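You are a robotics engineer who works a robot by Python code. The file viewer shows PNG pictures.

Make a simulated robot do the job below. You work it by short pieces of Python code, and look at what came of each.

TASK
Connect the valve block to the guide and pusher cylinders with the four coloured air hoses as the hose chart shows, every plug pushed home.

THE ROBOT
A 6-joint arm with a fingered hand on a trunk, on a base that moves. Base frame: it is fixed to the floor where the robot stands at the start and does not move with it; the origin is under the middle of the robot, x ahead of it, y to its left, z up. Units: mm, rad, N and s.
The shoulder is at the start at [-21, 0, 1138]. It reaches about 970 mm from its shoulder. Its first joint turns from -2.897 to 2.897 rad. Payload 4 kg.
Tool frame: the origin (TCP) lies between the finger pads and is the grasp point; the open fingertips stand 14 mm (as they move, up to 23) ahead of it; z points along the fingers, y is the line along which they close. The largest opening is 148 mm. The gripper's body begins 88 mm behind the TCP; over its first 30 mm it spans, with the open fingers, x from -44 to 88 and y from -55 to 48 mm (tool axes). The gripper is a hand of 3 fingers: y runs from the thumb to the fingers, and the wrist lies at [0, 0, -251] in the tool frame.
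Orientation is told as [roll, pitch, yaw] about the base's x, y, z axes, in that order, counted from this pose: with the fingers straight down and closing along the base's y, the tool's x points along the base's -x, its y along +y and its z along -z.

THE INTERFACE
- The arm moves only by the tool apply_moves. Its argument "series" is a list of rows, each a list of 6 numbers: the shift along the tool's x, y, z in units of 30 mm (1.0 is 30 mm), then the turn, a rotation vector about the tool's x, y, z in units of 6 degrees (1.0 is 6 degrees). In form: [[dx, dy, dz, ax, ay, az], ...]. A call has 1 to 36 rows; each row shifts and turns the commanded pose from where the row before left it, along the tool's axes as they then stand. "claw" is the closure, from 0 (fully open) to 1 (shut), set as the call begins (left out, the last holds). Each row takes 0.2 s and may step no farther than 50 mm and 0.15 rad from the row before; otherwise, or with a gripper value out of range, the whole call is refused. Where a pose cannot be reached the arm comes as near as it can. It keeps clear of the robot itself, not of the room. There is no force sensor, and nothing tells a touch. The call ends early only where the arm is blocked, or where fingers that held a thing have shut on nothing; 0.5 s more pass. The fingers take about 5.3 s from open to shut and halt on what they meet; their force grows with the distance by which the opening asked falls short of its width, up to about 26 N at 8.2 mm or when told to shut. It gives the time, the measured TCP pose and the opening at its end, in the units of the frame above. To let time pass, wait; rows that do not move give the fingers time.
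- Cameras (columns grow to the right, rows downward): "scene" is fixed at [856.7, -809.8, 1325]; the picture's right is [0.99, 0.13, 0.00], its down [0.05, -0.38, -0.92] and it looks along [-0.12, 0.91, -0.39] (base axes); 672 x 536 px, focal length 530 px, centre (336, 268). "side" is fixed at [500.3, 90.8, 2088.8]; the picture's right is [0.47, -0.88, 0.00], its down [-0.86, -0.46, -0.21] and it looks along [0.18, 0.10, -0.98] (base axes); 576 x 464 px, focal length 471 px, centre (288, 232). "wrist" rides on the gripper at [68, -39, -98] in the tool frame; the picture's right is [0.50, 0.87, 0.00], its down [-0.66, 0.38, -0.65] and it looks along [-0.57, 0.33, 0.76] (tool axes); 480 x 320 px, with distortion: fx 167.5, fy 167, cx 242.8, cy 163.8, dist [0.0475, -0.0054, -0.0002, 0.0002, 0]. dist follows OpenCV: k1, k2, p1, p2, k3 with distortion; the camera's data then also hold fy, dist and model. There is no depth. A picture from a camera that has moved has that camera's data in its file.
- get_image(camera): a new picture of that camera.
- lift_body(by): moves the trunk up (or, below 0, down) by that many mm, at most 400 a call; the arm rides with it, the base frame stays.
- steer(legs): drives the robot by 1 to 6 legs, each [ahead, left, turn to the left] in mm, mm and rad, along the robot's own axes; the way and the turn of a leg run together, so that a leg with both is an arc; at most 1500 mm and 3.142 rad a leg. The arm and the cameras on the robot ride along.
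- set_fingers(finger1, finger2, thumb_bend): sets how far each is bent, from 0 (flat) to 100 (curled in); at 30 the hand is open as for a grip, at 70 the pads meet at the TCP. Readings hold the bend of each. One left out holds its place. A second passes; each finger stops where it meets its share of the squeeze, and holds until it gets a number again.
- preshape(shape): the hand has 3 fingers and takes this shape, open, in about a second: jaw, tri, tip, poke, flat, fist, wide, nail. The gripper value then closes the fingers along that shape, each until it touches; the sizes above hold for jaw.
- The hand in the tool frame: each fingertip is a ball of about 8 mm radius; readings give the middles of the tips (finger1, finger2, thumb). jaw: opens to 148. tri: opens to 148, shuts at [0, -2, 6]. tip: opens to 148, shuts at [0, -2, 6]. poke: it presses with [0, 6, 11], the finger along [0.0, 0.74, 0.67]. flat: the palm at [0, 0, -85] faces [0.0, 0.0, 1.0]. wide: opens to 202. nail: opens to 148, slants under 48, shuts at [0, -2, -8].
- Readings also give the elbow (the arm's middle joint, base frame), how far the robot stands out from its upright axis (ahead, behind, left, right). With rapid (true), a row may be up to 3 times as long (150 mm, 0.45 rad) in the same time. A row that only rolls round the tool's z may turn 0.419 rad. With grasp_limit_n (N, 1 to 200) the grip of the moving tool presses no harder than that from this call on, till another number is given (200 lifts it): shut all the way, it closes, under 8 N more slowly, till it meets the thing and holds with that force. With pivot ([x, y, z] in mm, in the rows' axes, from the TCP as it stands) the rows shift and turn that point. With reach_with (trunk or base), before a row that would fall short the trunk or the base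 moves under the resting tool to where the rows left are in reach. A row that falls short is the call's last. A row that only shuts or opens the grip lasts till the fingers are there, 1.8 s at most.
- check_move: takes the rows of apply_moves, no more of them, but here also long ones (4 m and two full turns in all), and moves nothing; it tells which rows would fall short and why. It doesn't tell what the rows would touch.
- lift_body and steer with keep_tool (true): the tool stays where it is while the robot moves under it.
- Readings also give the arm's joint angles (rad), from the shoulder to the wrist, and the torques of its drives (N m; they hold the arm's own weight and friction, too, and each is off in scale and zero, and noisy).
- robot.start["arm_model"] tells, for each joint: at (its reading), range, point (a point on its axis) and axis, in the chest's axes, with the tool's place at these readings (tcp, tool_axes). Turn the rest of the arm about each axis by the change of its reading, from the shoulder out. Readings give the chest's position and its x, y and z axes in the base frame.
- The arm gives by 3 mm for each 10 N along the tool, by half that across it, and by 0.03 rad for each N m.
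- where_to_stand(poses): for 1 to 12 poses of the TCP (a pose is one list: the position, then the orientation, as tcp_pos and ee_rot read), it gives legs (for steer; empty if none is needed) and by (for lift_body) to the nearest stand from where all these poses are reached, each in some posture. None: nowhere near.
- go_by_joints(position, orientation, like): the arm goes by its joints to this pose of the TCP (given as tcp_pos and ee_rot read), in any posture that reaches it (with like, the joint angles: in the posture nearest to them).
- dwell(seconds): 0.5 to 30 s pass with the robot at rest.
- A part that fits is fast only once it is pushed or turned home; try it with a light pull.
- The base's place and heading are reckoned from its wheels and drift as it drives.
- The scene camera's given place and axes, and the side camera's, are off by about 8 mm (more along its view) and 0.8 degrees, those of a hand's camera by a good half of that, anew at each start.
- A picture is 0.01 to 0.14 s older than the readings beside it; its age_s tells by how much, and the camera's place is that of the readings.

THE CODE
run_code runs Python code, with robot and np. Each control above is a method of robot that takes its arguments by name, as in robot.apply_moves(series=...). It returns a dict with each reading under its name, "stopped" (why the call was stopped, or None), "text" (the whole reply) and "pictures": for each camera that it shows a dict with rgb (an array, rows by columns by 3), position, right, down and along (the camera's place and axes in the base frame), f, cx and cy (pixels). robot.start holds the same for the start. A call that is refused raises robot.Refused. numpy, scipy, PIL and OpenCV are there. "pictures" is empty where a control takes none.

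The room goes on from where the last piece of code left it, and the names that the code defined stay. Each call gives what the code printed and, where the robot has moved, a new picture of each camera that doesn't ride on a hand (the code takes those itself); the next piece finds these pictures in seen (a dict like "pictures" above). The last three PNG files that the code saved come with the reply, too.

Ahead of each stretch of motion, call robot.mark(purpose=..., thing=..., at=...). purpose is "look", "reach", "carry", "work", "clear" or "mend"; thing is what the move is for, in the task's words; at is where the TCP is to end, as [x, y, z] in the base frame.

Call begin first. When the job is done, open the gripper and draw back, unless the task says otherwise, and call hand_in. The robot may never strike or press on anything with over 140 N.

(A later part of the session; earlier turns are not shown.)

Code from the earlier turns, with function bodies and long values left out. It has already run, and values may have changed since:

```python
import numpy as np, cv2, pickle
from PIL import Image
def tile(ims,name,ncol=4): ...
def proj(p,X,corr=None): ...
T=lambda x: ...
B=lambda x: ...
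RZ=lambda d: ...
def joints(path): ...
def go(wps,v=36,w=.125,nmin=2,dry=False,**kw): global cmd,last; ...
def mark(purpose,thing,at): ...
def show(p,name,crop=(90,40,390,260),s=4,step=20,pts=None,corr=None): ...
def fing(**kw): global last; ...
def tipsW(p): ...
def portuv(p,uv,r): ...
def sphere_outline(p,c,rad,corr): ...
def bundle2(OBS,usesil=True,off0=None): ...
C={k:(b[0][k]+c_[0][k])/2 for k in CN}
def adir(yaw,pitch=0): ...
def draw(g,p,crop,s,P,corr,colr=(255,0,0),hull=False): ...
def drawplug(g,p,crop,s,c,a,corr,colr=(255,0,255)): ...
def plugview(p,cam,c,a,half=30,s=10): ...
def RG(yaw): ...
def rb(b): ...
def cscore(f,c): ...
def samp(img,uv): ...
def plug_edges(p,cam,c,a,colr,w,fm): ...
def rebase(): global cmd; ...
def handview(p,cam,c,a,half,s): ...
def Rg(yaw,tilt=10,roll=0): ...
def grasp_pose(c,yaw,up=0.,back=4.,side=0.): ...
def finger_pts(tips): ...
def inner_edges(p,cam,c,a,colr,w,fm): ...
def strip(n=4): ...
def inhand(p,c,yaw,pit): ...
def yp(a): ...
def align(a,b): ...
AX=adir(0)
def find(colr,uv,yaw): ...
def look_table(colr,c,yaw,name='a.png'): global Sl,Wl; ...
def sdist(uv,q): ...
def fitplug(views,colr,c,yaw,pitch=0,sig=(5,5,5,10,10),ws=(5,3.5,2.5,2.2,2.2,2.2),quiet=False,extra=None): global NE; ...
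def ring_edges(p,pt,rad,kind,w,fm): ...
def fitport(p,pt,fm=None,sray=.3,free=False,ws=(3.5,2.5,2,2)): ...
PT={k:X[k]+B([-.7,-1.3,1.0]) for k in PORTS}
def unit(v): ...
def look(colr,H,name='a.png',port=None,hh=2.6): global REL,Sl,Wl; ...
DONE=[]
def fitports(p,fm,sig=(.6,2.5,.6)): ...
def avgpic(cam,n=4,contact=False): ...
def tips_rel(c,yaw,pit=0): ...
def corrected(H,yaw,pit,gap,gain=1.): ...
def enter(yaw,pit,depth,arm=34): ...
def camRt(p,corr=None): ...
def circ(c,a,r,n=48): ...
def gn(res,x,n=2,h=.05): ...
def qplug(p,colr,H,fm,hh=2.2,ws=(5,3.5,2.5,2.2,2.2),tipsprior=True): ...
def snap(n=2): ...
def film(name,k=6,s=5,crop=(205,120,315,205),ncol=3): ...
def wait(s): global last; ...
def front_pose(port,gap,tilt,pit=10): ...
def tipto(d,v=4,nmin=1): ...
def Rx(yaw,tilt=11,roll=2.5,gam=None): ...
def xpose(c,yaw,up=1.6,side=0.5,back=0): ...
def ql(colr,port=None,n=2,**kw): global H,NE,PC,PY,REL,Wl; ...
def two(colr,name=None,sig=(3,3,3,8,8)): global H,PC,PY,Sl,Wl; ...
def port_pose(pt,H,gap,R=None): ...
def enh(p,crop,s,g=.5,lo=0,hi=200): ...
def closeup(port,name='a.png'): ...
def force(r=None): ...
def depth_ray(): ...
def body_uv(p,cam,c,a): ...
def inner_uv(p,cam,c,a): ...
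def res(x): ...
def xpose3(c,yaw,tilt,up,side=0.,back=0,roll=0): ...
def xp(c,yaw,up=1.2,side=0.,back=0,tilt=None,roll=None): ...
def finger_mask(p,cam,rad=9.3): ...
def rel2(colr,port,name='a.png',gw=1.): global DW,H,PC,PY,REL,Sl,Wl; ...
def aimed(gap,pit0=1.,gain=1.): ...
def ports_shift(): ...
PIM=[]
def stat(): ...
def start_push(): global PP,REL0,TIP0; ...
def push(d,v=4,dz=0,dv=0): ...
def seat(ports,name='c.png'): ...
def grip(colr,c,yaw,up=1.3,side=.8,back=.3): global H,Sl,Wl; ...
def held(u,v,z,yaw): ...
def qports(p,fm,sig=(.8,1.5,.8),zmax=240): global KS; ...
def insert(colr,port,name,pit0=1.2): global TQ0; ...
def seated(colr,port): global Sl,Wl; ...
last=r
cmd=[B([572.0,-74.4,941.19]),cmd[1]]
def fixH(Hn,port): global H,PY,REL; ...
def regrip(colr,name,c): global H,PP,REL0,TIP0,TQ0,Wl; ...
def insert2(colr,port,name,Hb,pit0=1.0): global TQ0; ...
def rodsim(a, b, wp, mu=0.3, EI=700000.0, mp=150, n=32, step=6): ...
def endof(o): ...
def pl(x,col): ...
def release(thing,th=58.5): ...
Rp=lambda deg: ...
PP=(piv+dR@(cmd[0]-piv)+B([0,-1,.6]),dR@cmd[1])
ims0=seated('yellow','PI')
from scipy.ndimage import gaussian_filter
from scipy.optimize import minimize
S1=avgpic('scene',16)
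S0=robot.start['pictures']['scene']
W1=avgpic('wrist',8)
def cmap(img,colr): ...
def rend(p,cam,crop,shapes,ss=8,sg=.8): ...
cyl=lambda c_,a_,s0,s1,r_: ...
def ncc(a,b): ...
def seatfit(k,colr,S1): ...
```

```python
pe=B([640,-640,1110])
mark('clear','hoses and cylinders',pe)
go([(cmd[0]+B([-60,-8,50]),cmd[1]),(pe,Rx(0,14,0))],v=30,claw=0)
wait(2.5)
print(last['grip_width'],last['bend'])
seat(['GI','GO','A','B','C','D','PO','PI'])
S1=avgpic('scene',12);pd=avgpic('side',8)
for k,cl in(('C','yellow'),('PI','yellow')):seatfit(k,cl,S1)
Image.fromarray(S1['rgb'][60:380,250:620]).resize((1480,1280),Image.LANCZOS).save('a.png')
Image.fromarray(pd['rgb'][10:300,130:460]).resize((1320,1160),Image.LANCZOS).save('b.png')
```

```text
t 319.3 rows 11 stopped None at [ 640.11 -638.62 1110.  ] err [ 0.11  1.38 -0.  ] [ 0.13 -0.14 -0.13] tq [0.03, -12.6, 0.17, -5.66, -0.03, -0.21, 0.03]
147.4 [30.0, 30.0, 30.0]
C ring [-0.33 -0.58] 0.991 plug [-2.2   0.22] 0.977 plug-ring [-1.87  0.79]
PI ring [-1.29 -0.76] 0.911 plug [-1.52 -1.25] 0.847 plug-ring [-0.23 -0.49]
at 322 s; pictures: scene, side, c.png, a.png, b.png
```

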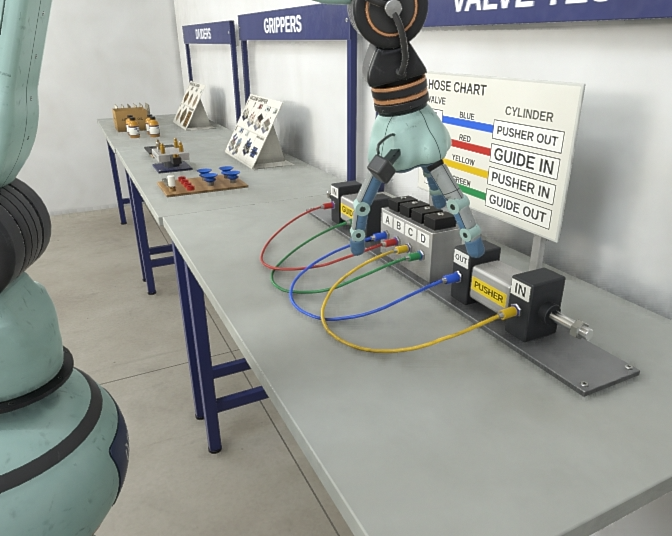

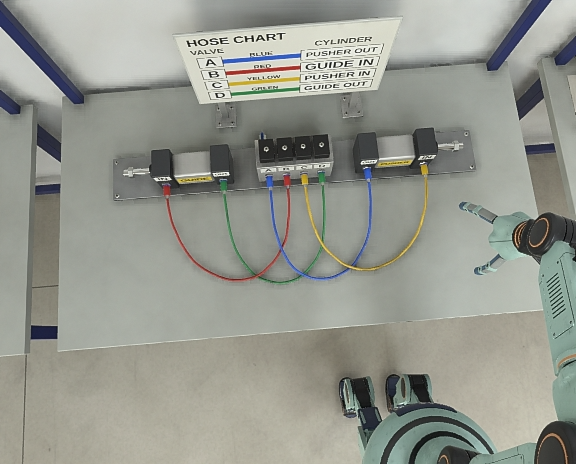

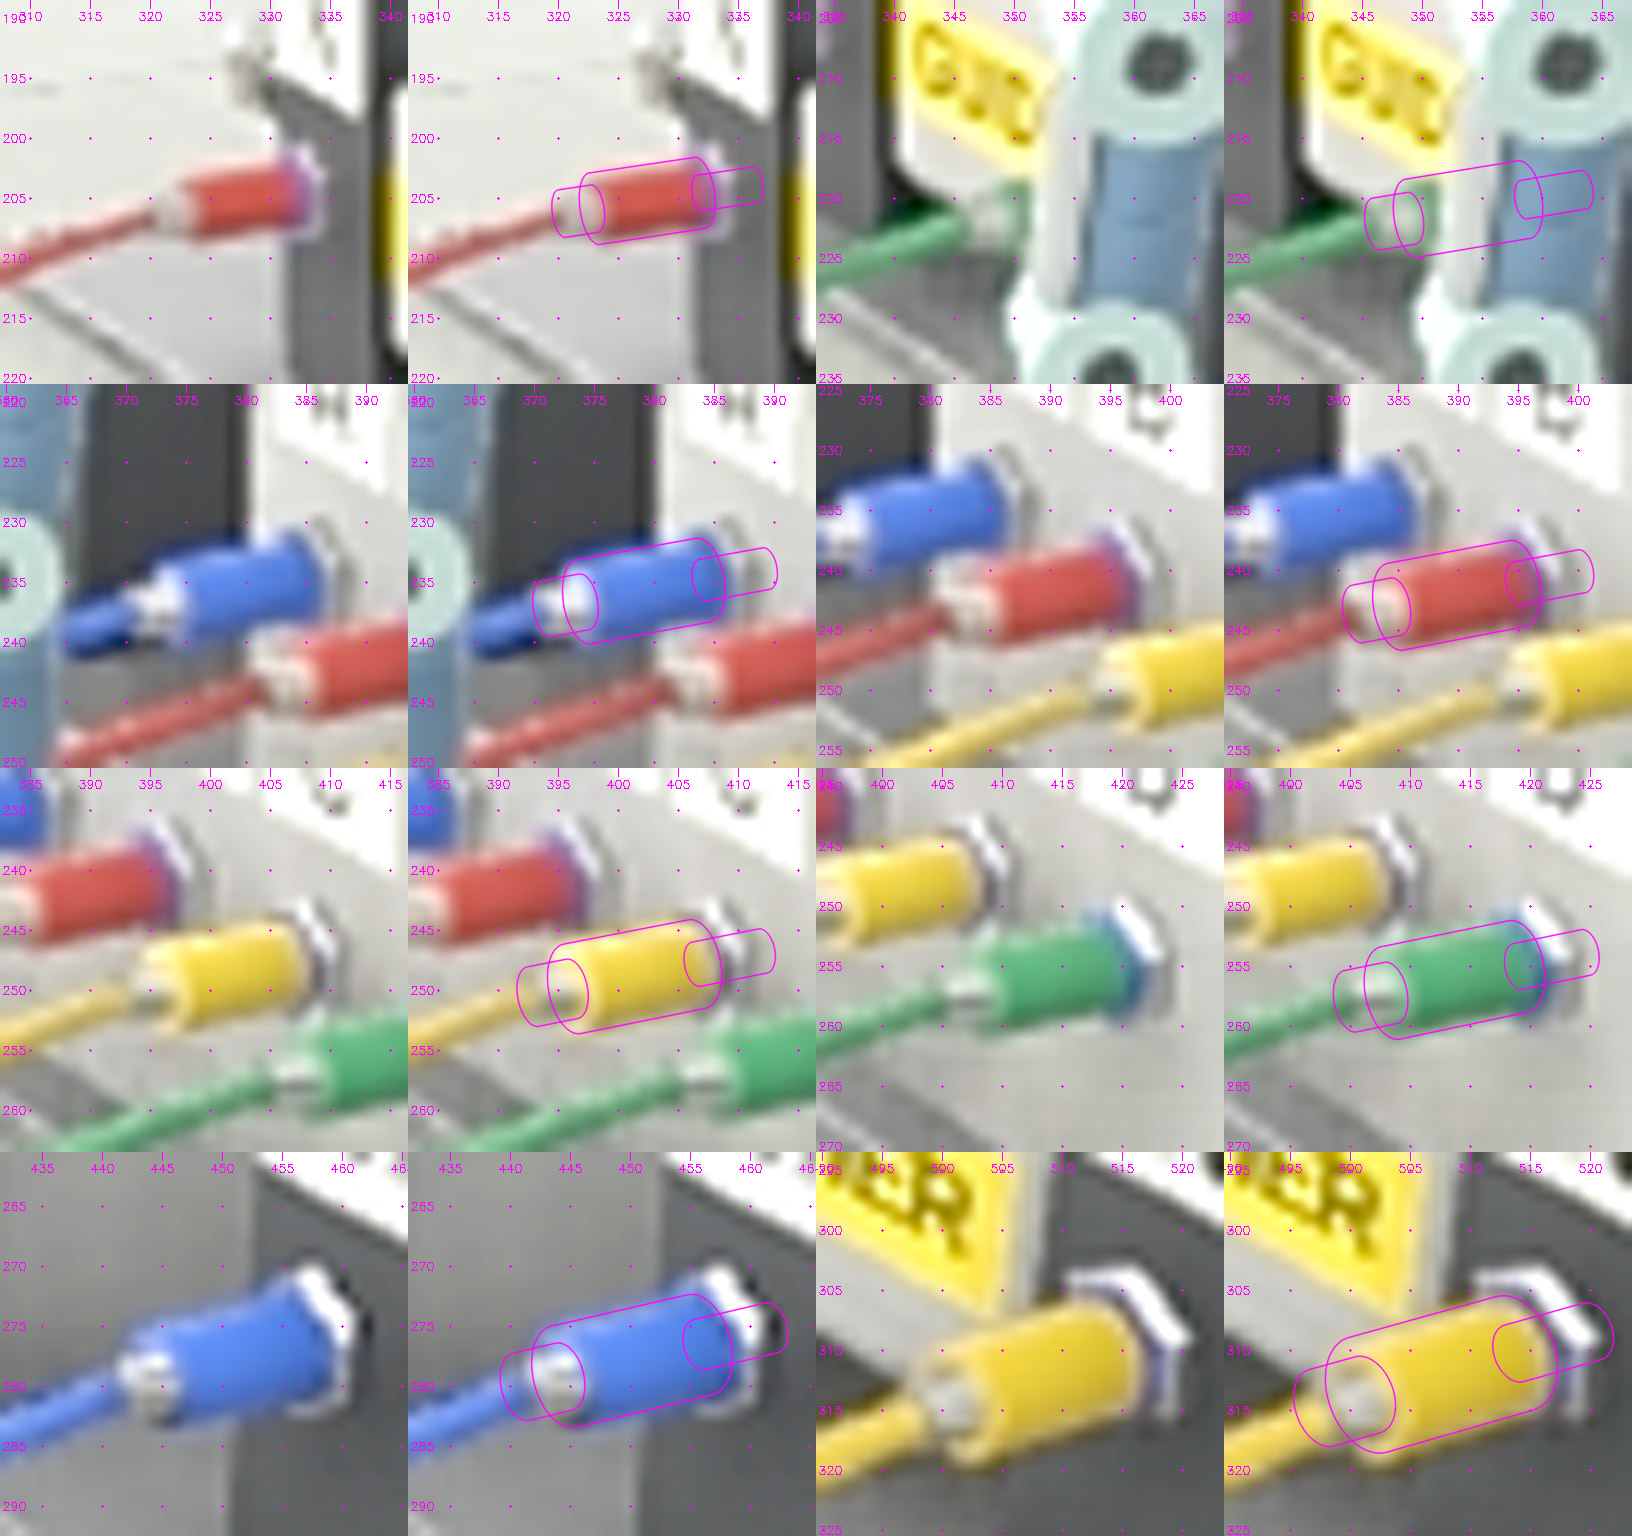

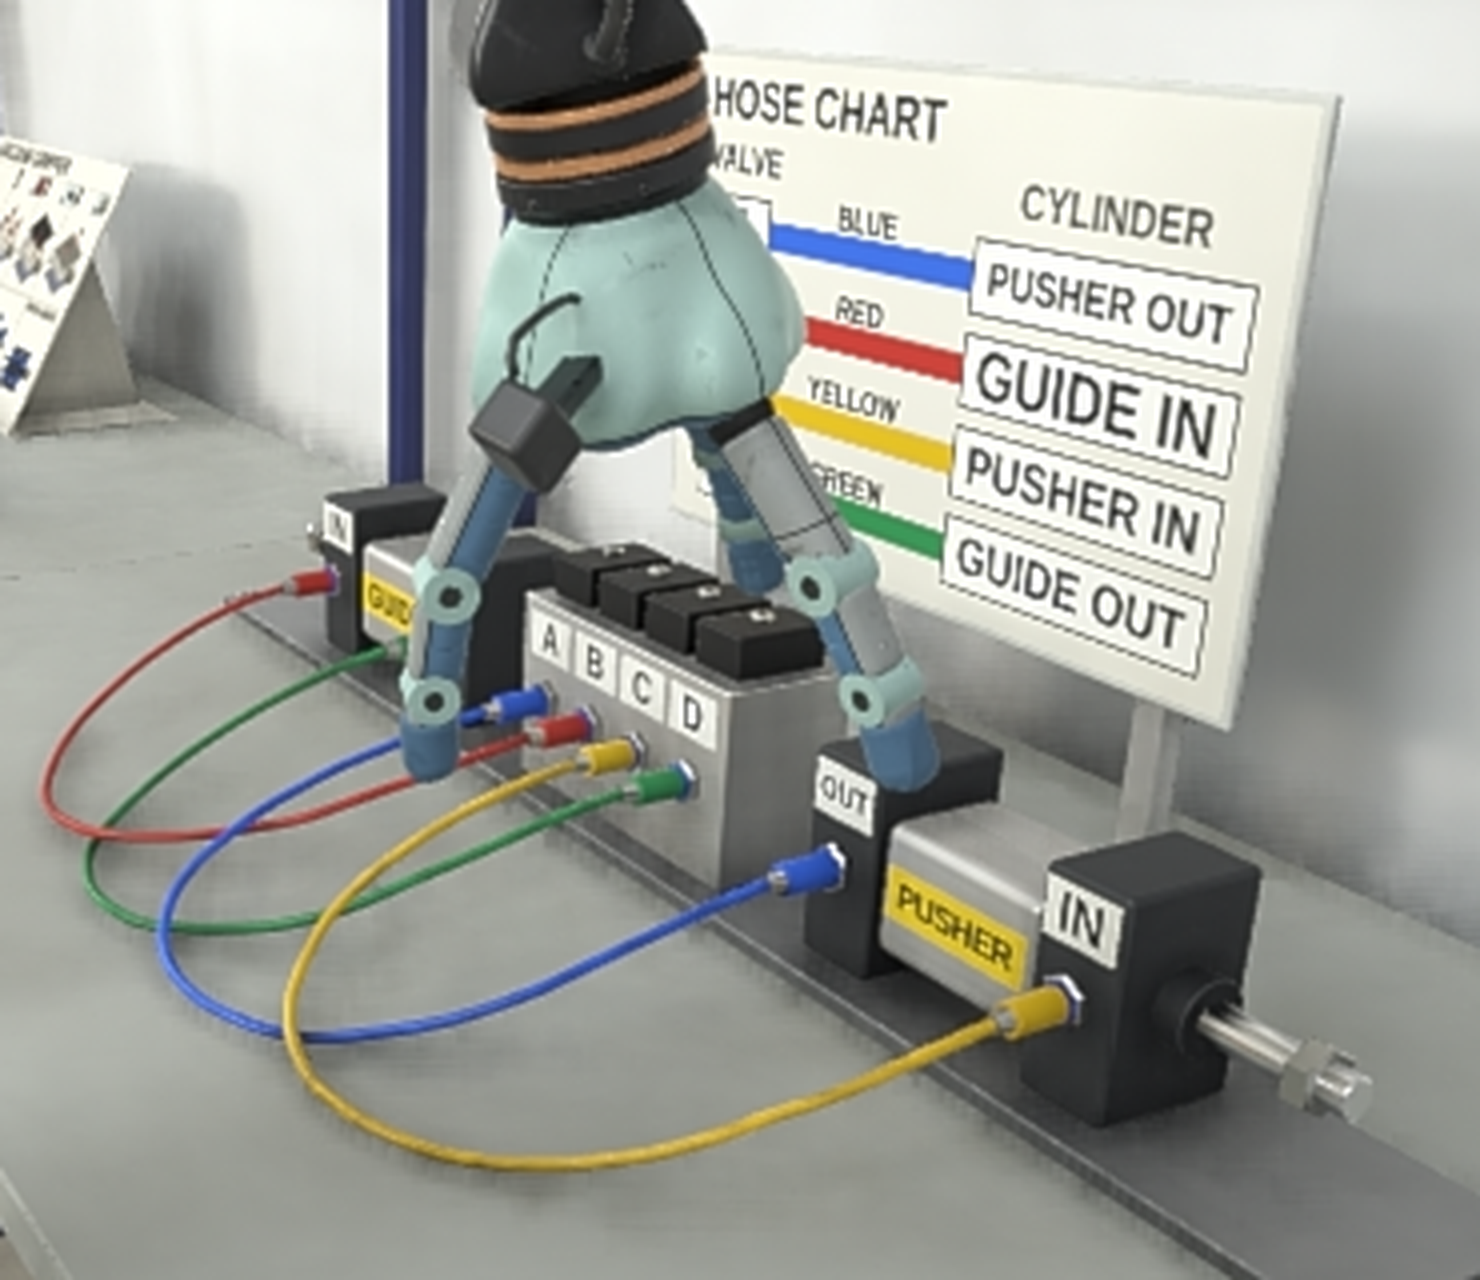

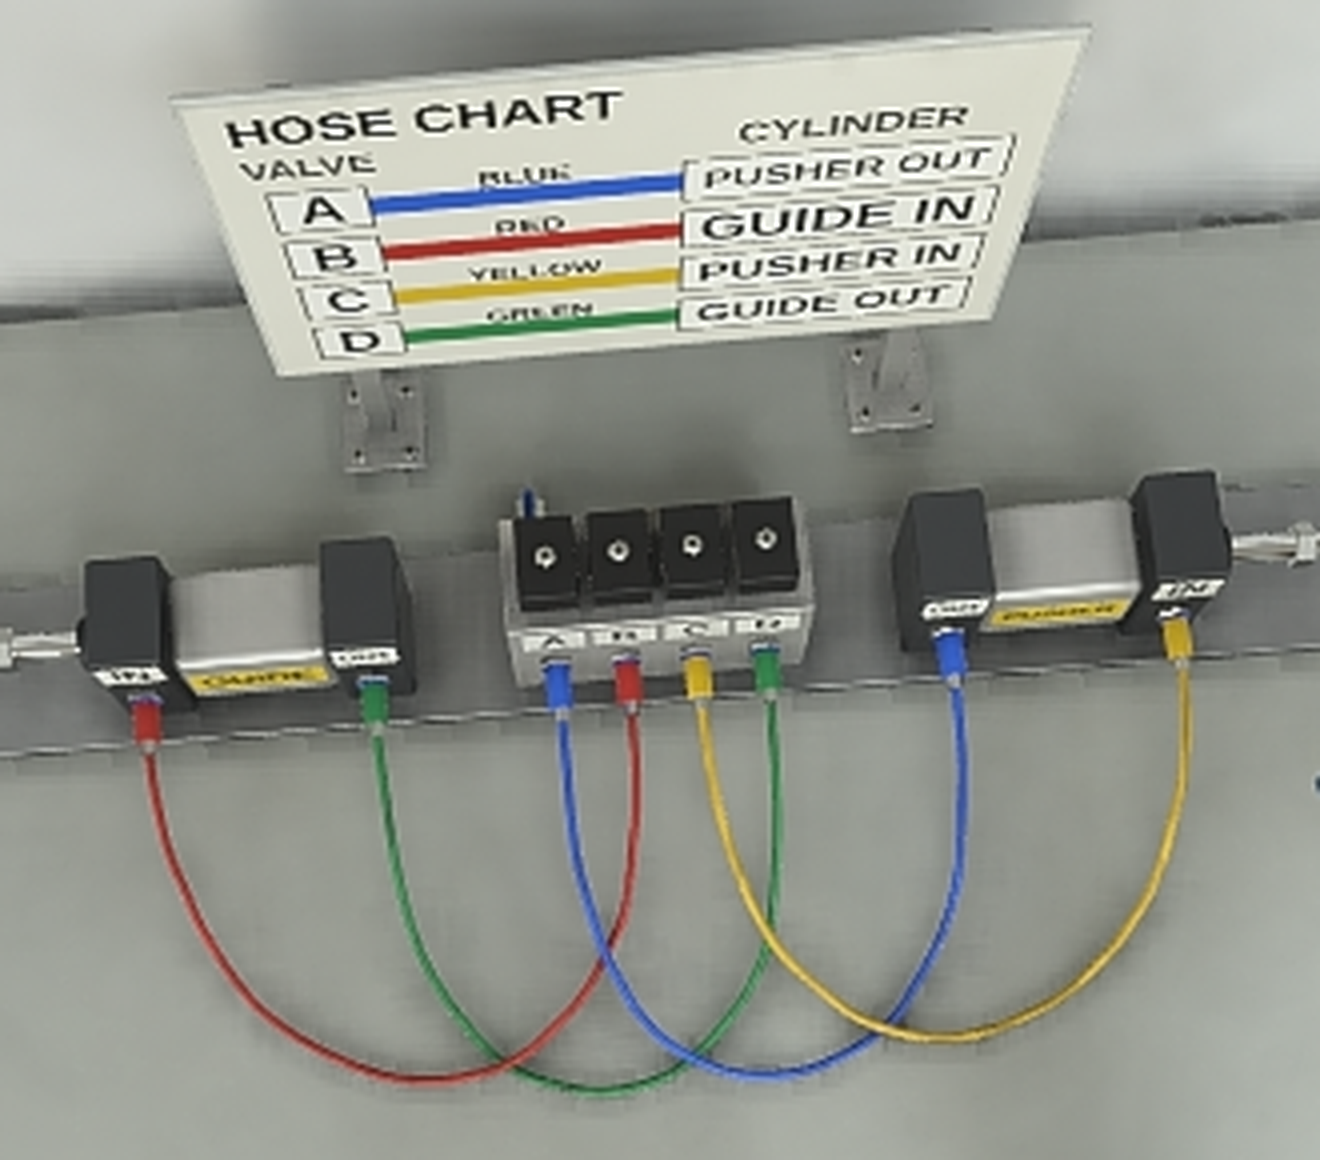

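```python
cols=dict(GI='red',GO='green',A='blue',B='red',C='yellow',D='green',PO='blue',PI='yellow')
pd=avgpic('side',20);S1=avgpic('scene',16)
im=np.full((820,1400,3),255,np.uint8);rgbc=dict(red=(220,0,0),green=(0,150,0),blue=(0,0,255),yellow=(200,160,0))
for j,(p,cam) in enumerate(((pd,'side'),(S1,'scene'))):
    res=[]
    for i,(k,cl) in enumerate(cols.items()):
        us=np.arange(825,890,.25);v_=T(PT[k])[1];uv_=proj(p,np.array([B([u_,v_,912.7]) for u_ in us]),C[cam])
        pr=samp(p['rgb'],uv_[None])[0];m=cmap(pr,cl);w_=(us>838)&(us<856);mm=m[w_];th=(mm.min()+min(m[(us>828)&(us<838)].mean(),m[(us>856)&(us<866)].mean()))/2;wt=np.clip(th-mm,0,None)
        res.append((v_,(us[w_]*wt).sum()/wt.sum()))
        cv2.polylines(im,[np.c_[(us-825)*10+20+j*700,100*i+100-m*180].astype(np.int32)],False,rgbc[cl],1,cv2.LINE_AA)
        cv2.polylines(im,[np.c_[(us-825)*10+20+j*700,100*i+100-pr.mean(1)*.35].astype(np.int32)],False,(120,120,120),1,cv2.LINE_AA)
    res=np.array(res);ln=np.polyfit(res[:,0],res[:,1],1);print(cam,res[:,1].round(1),'resid',(res[:,1]-np.polyval(ln,res[:,0])).round(1))
    for u_ in(849.5,875.5):cv2.line(im,(int((u_-825)*10+20+j*700),0),(int((u_-825)*10+20+j*700),820),(0,0,0))
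print([T(PT[k]).round(1).tolist() for k in cols])
Image.fromarray(im).save('a.png')
tile([enh(pd,tuple(np.r_[proj(pd,PT[k]-AX*10,C['side']).round()-12,proj(pd,PT[k]-AX*10,C['side']).round()+12].astype(int)),14,.7,10,220) for k in cols],'b.png',4)
```

```text
side [845.9 845.7 844.9 845.2 844.9 845.5 844.9 843.9] resid [-0.1  0.1 -0.3  0.1 -0.2  0.6  0.2 -0.3]
scene [845.4 846.3 846.  846.1 846.3 846.5 846.9 846.1] resid [-0.4  0.3 -0.1 -0.1  0.1  0.2  0.4 -0.5]
[[875.8, 97.8, 912.8], [875.4, -52.6, 912.7], [875.6, -173.2, 912.8], [875.5, -219.2, 912.8], [875.5, -265.2, 912.7], [875.5, -311.3, 912.7], [874.7, -432.1, 912.7], [874.2, -582.4, 912.7]]
at 322 s; pictures: a.png, b.png
```

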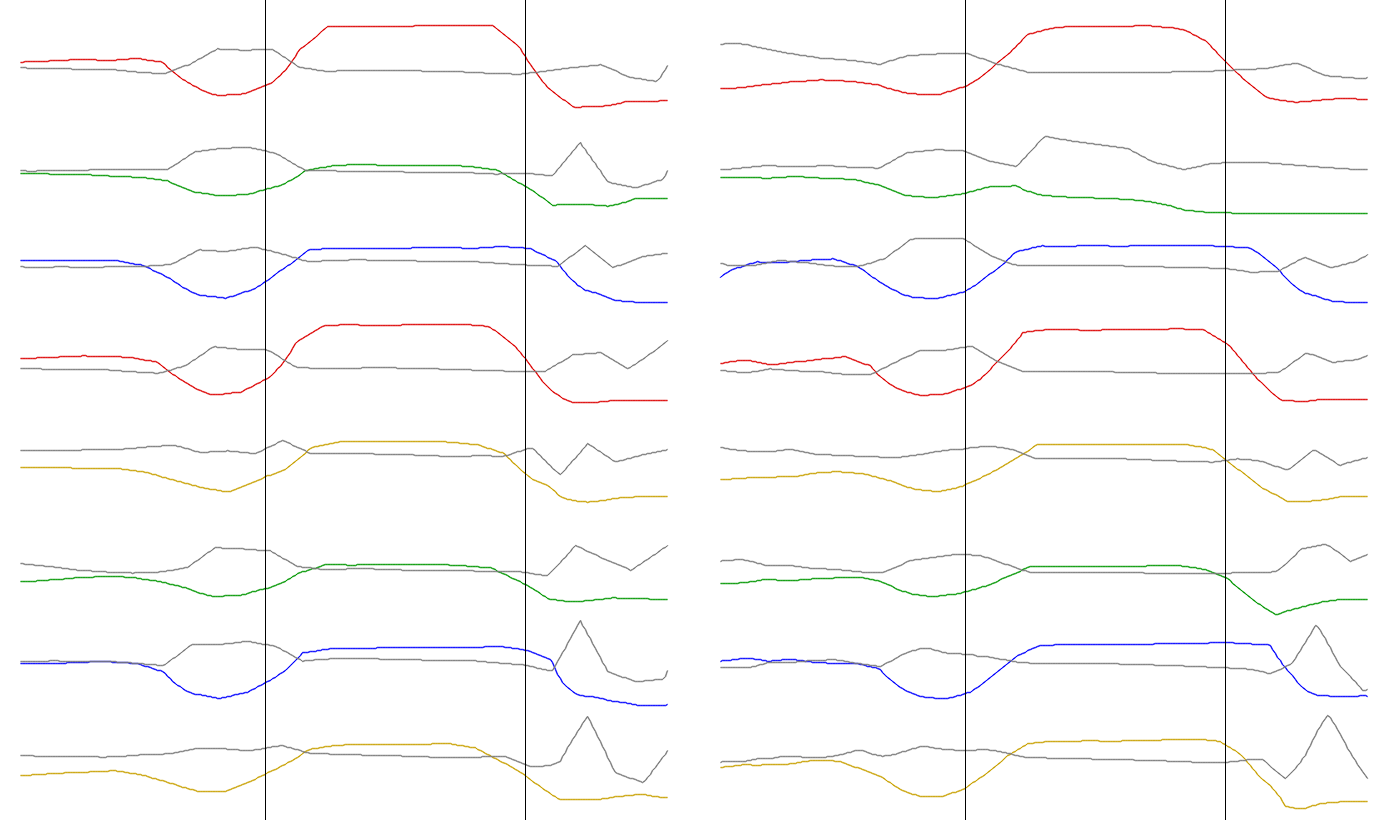

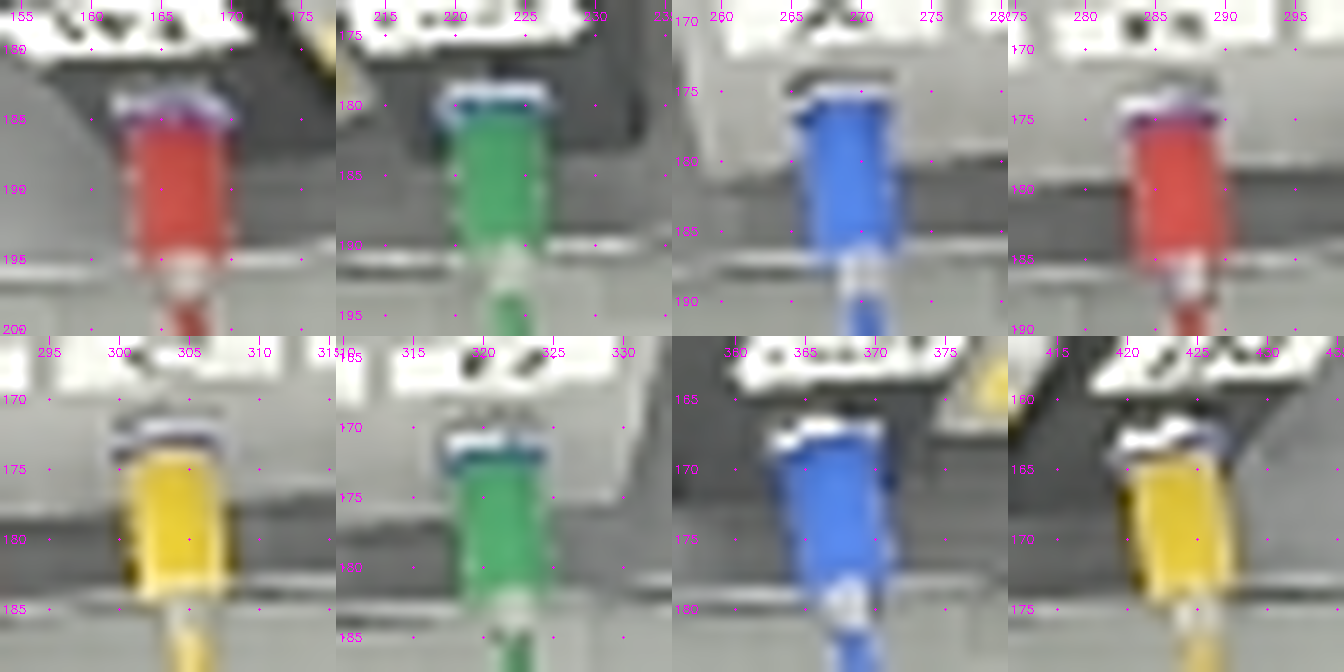

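Request:
hand_in()

```text
Handed in.
```

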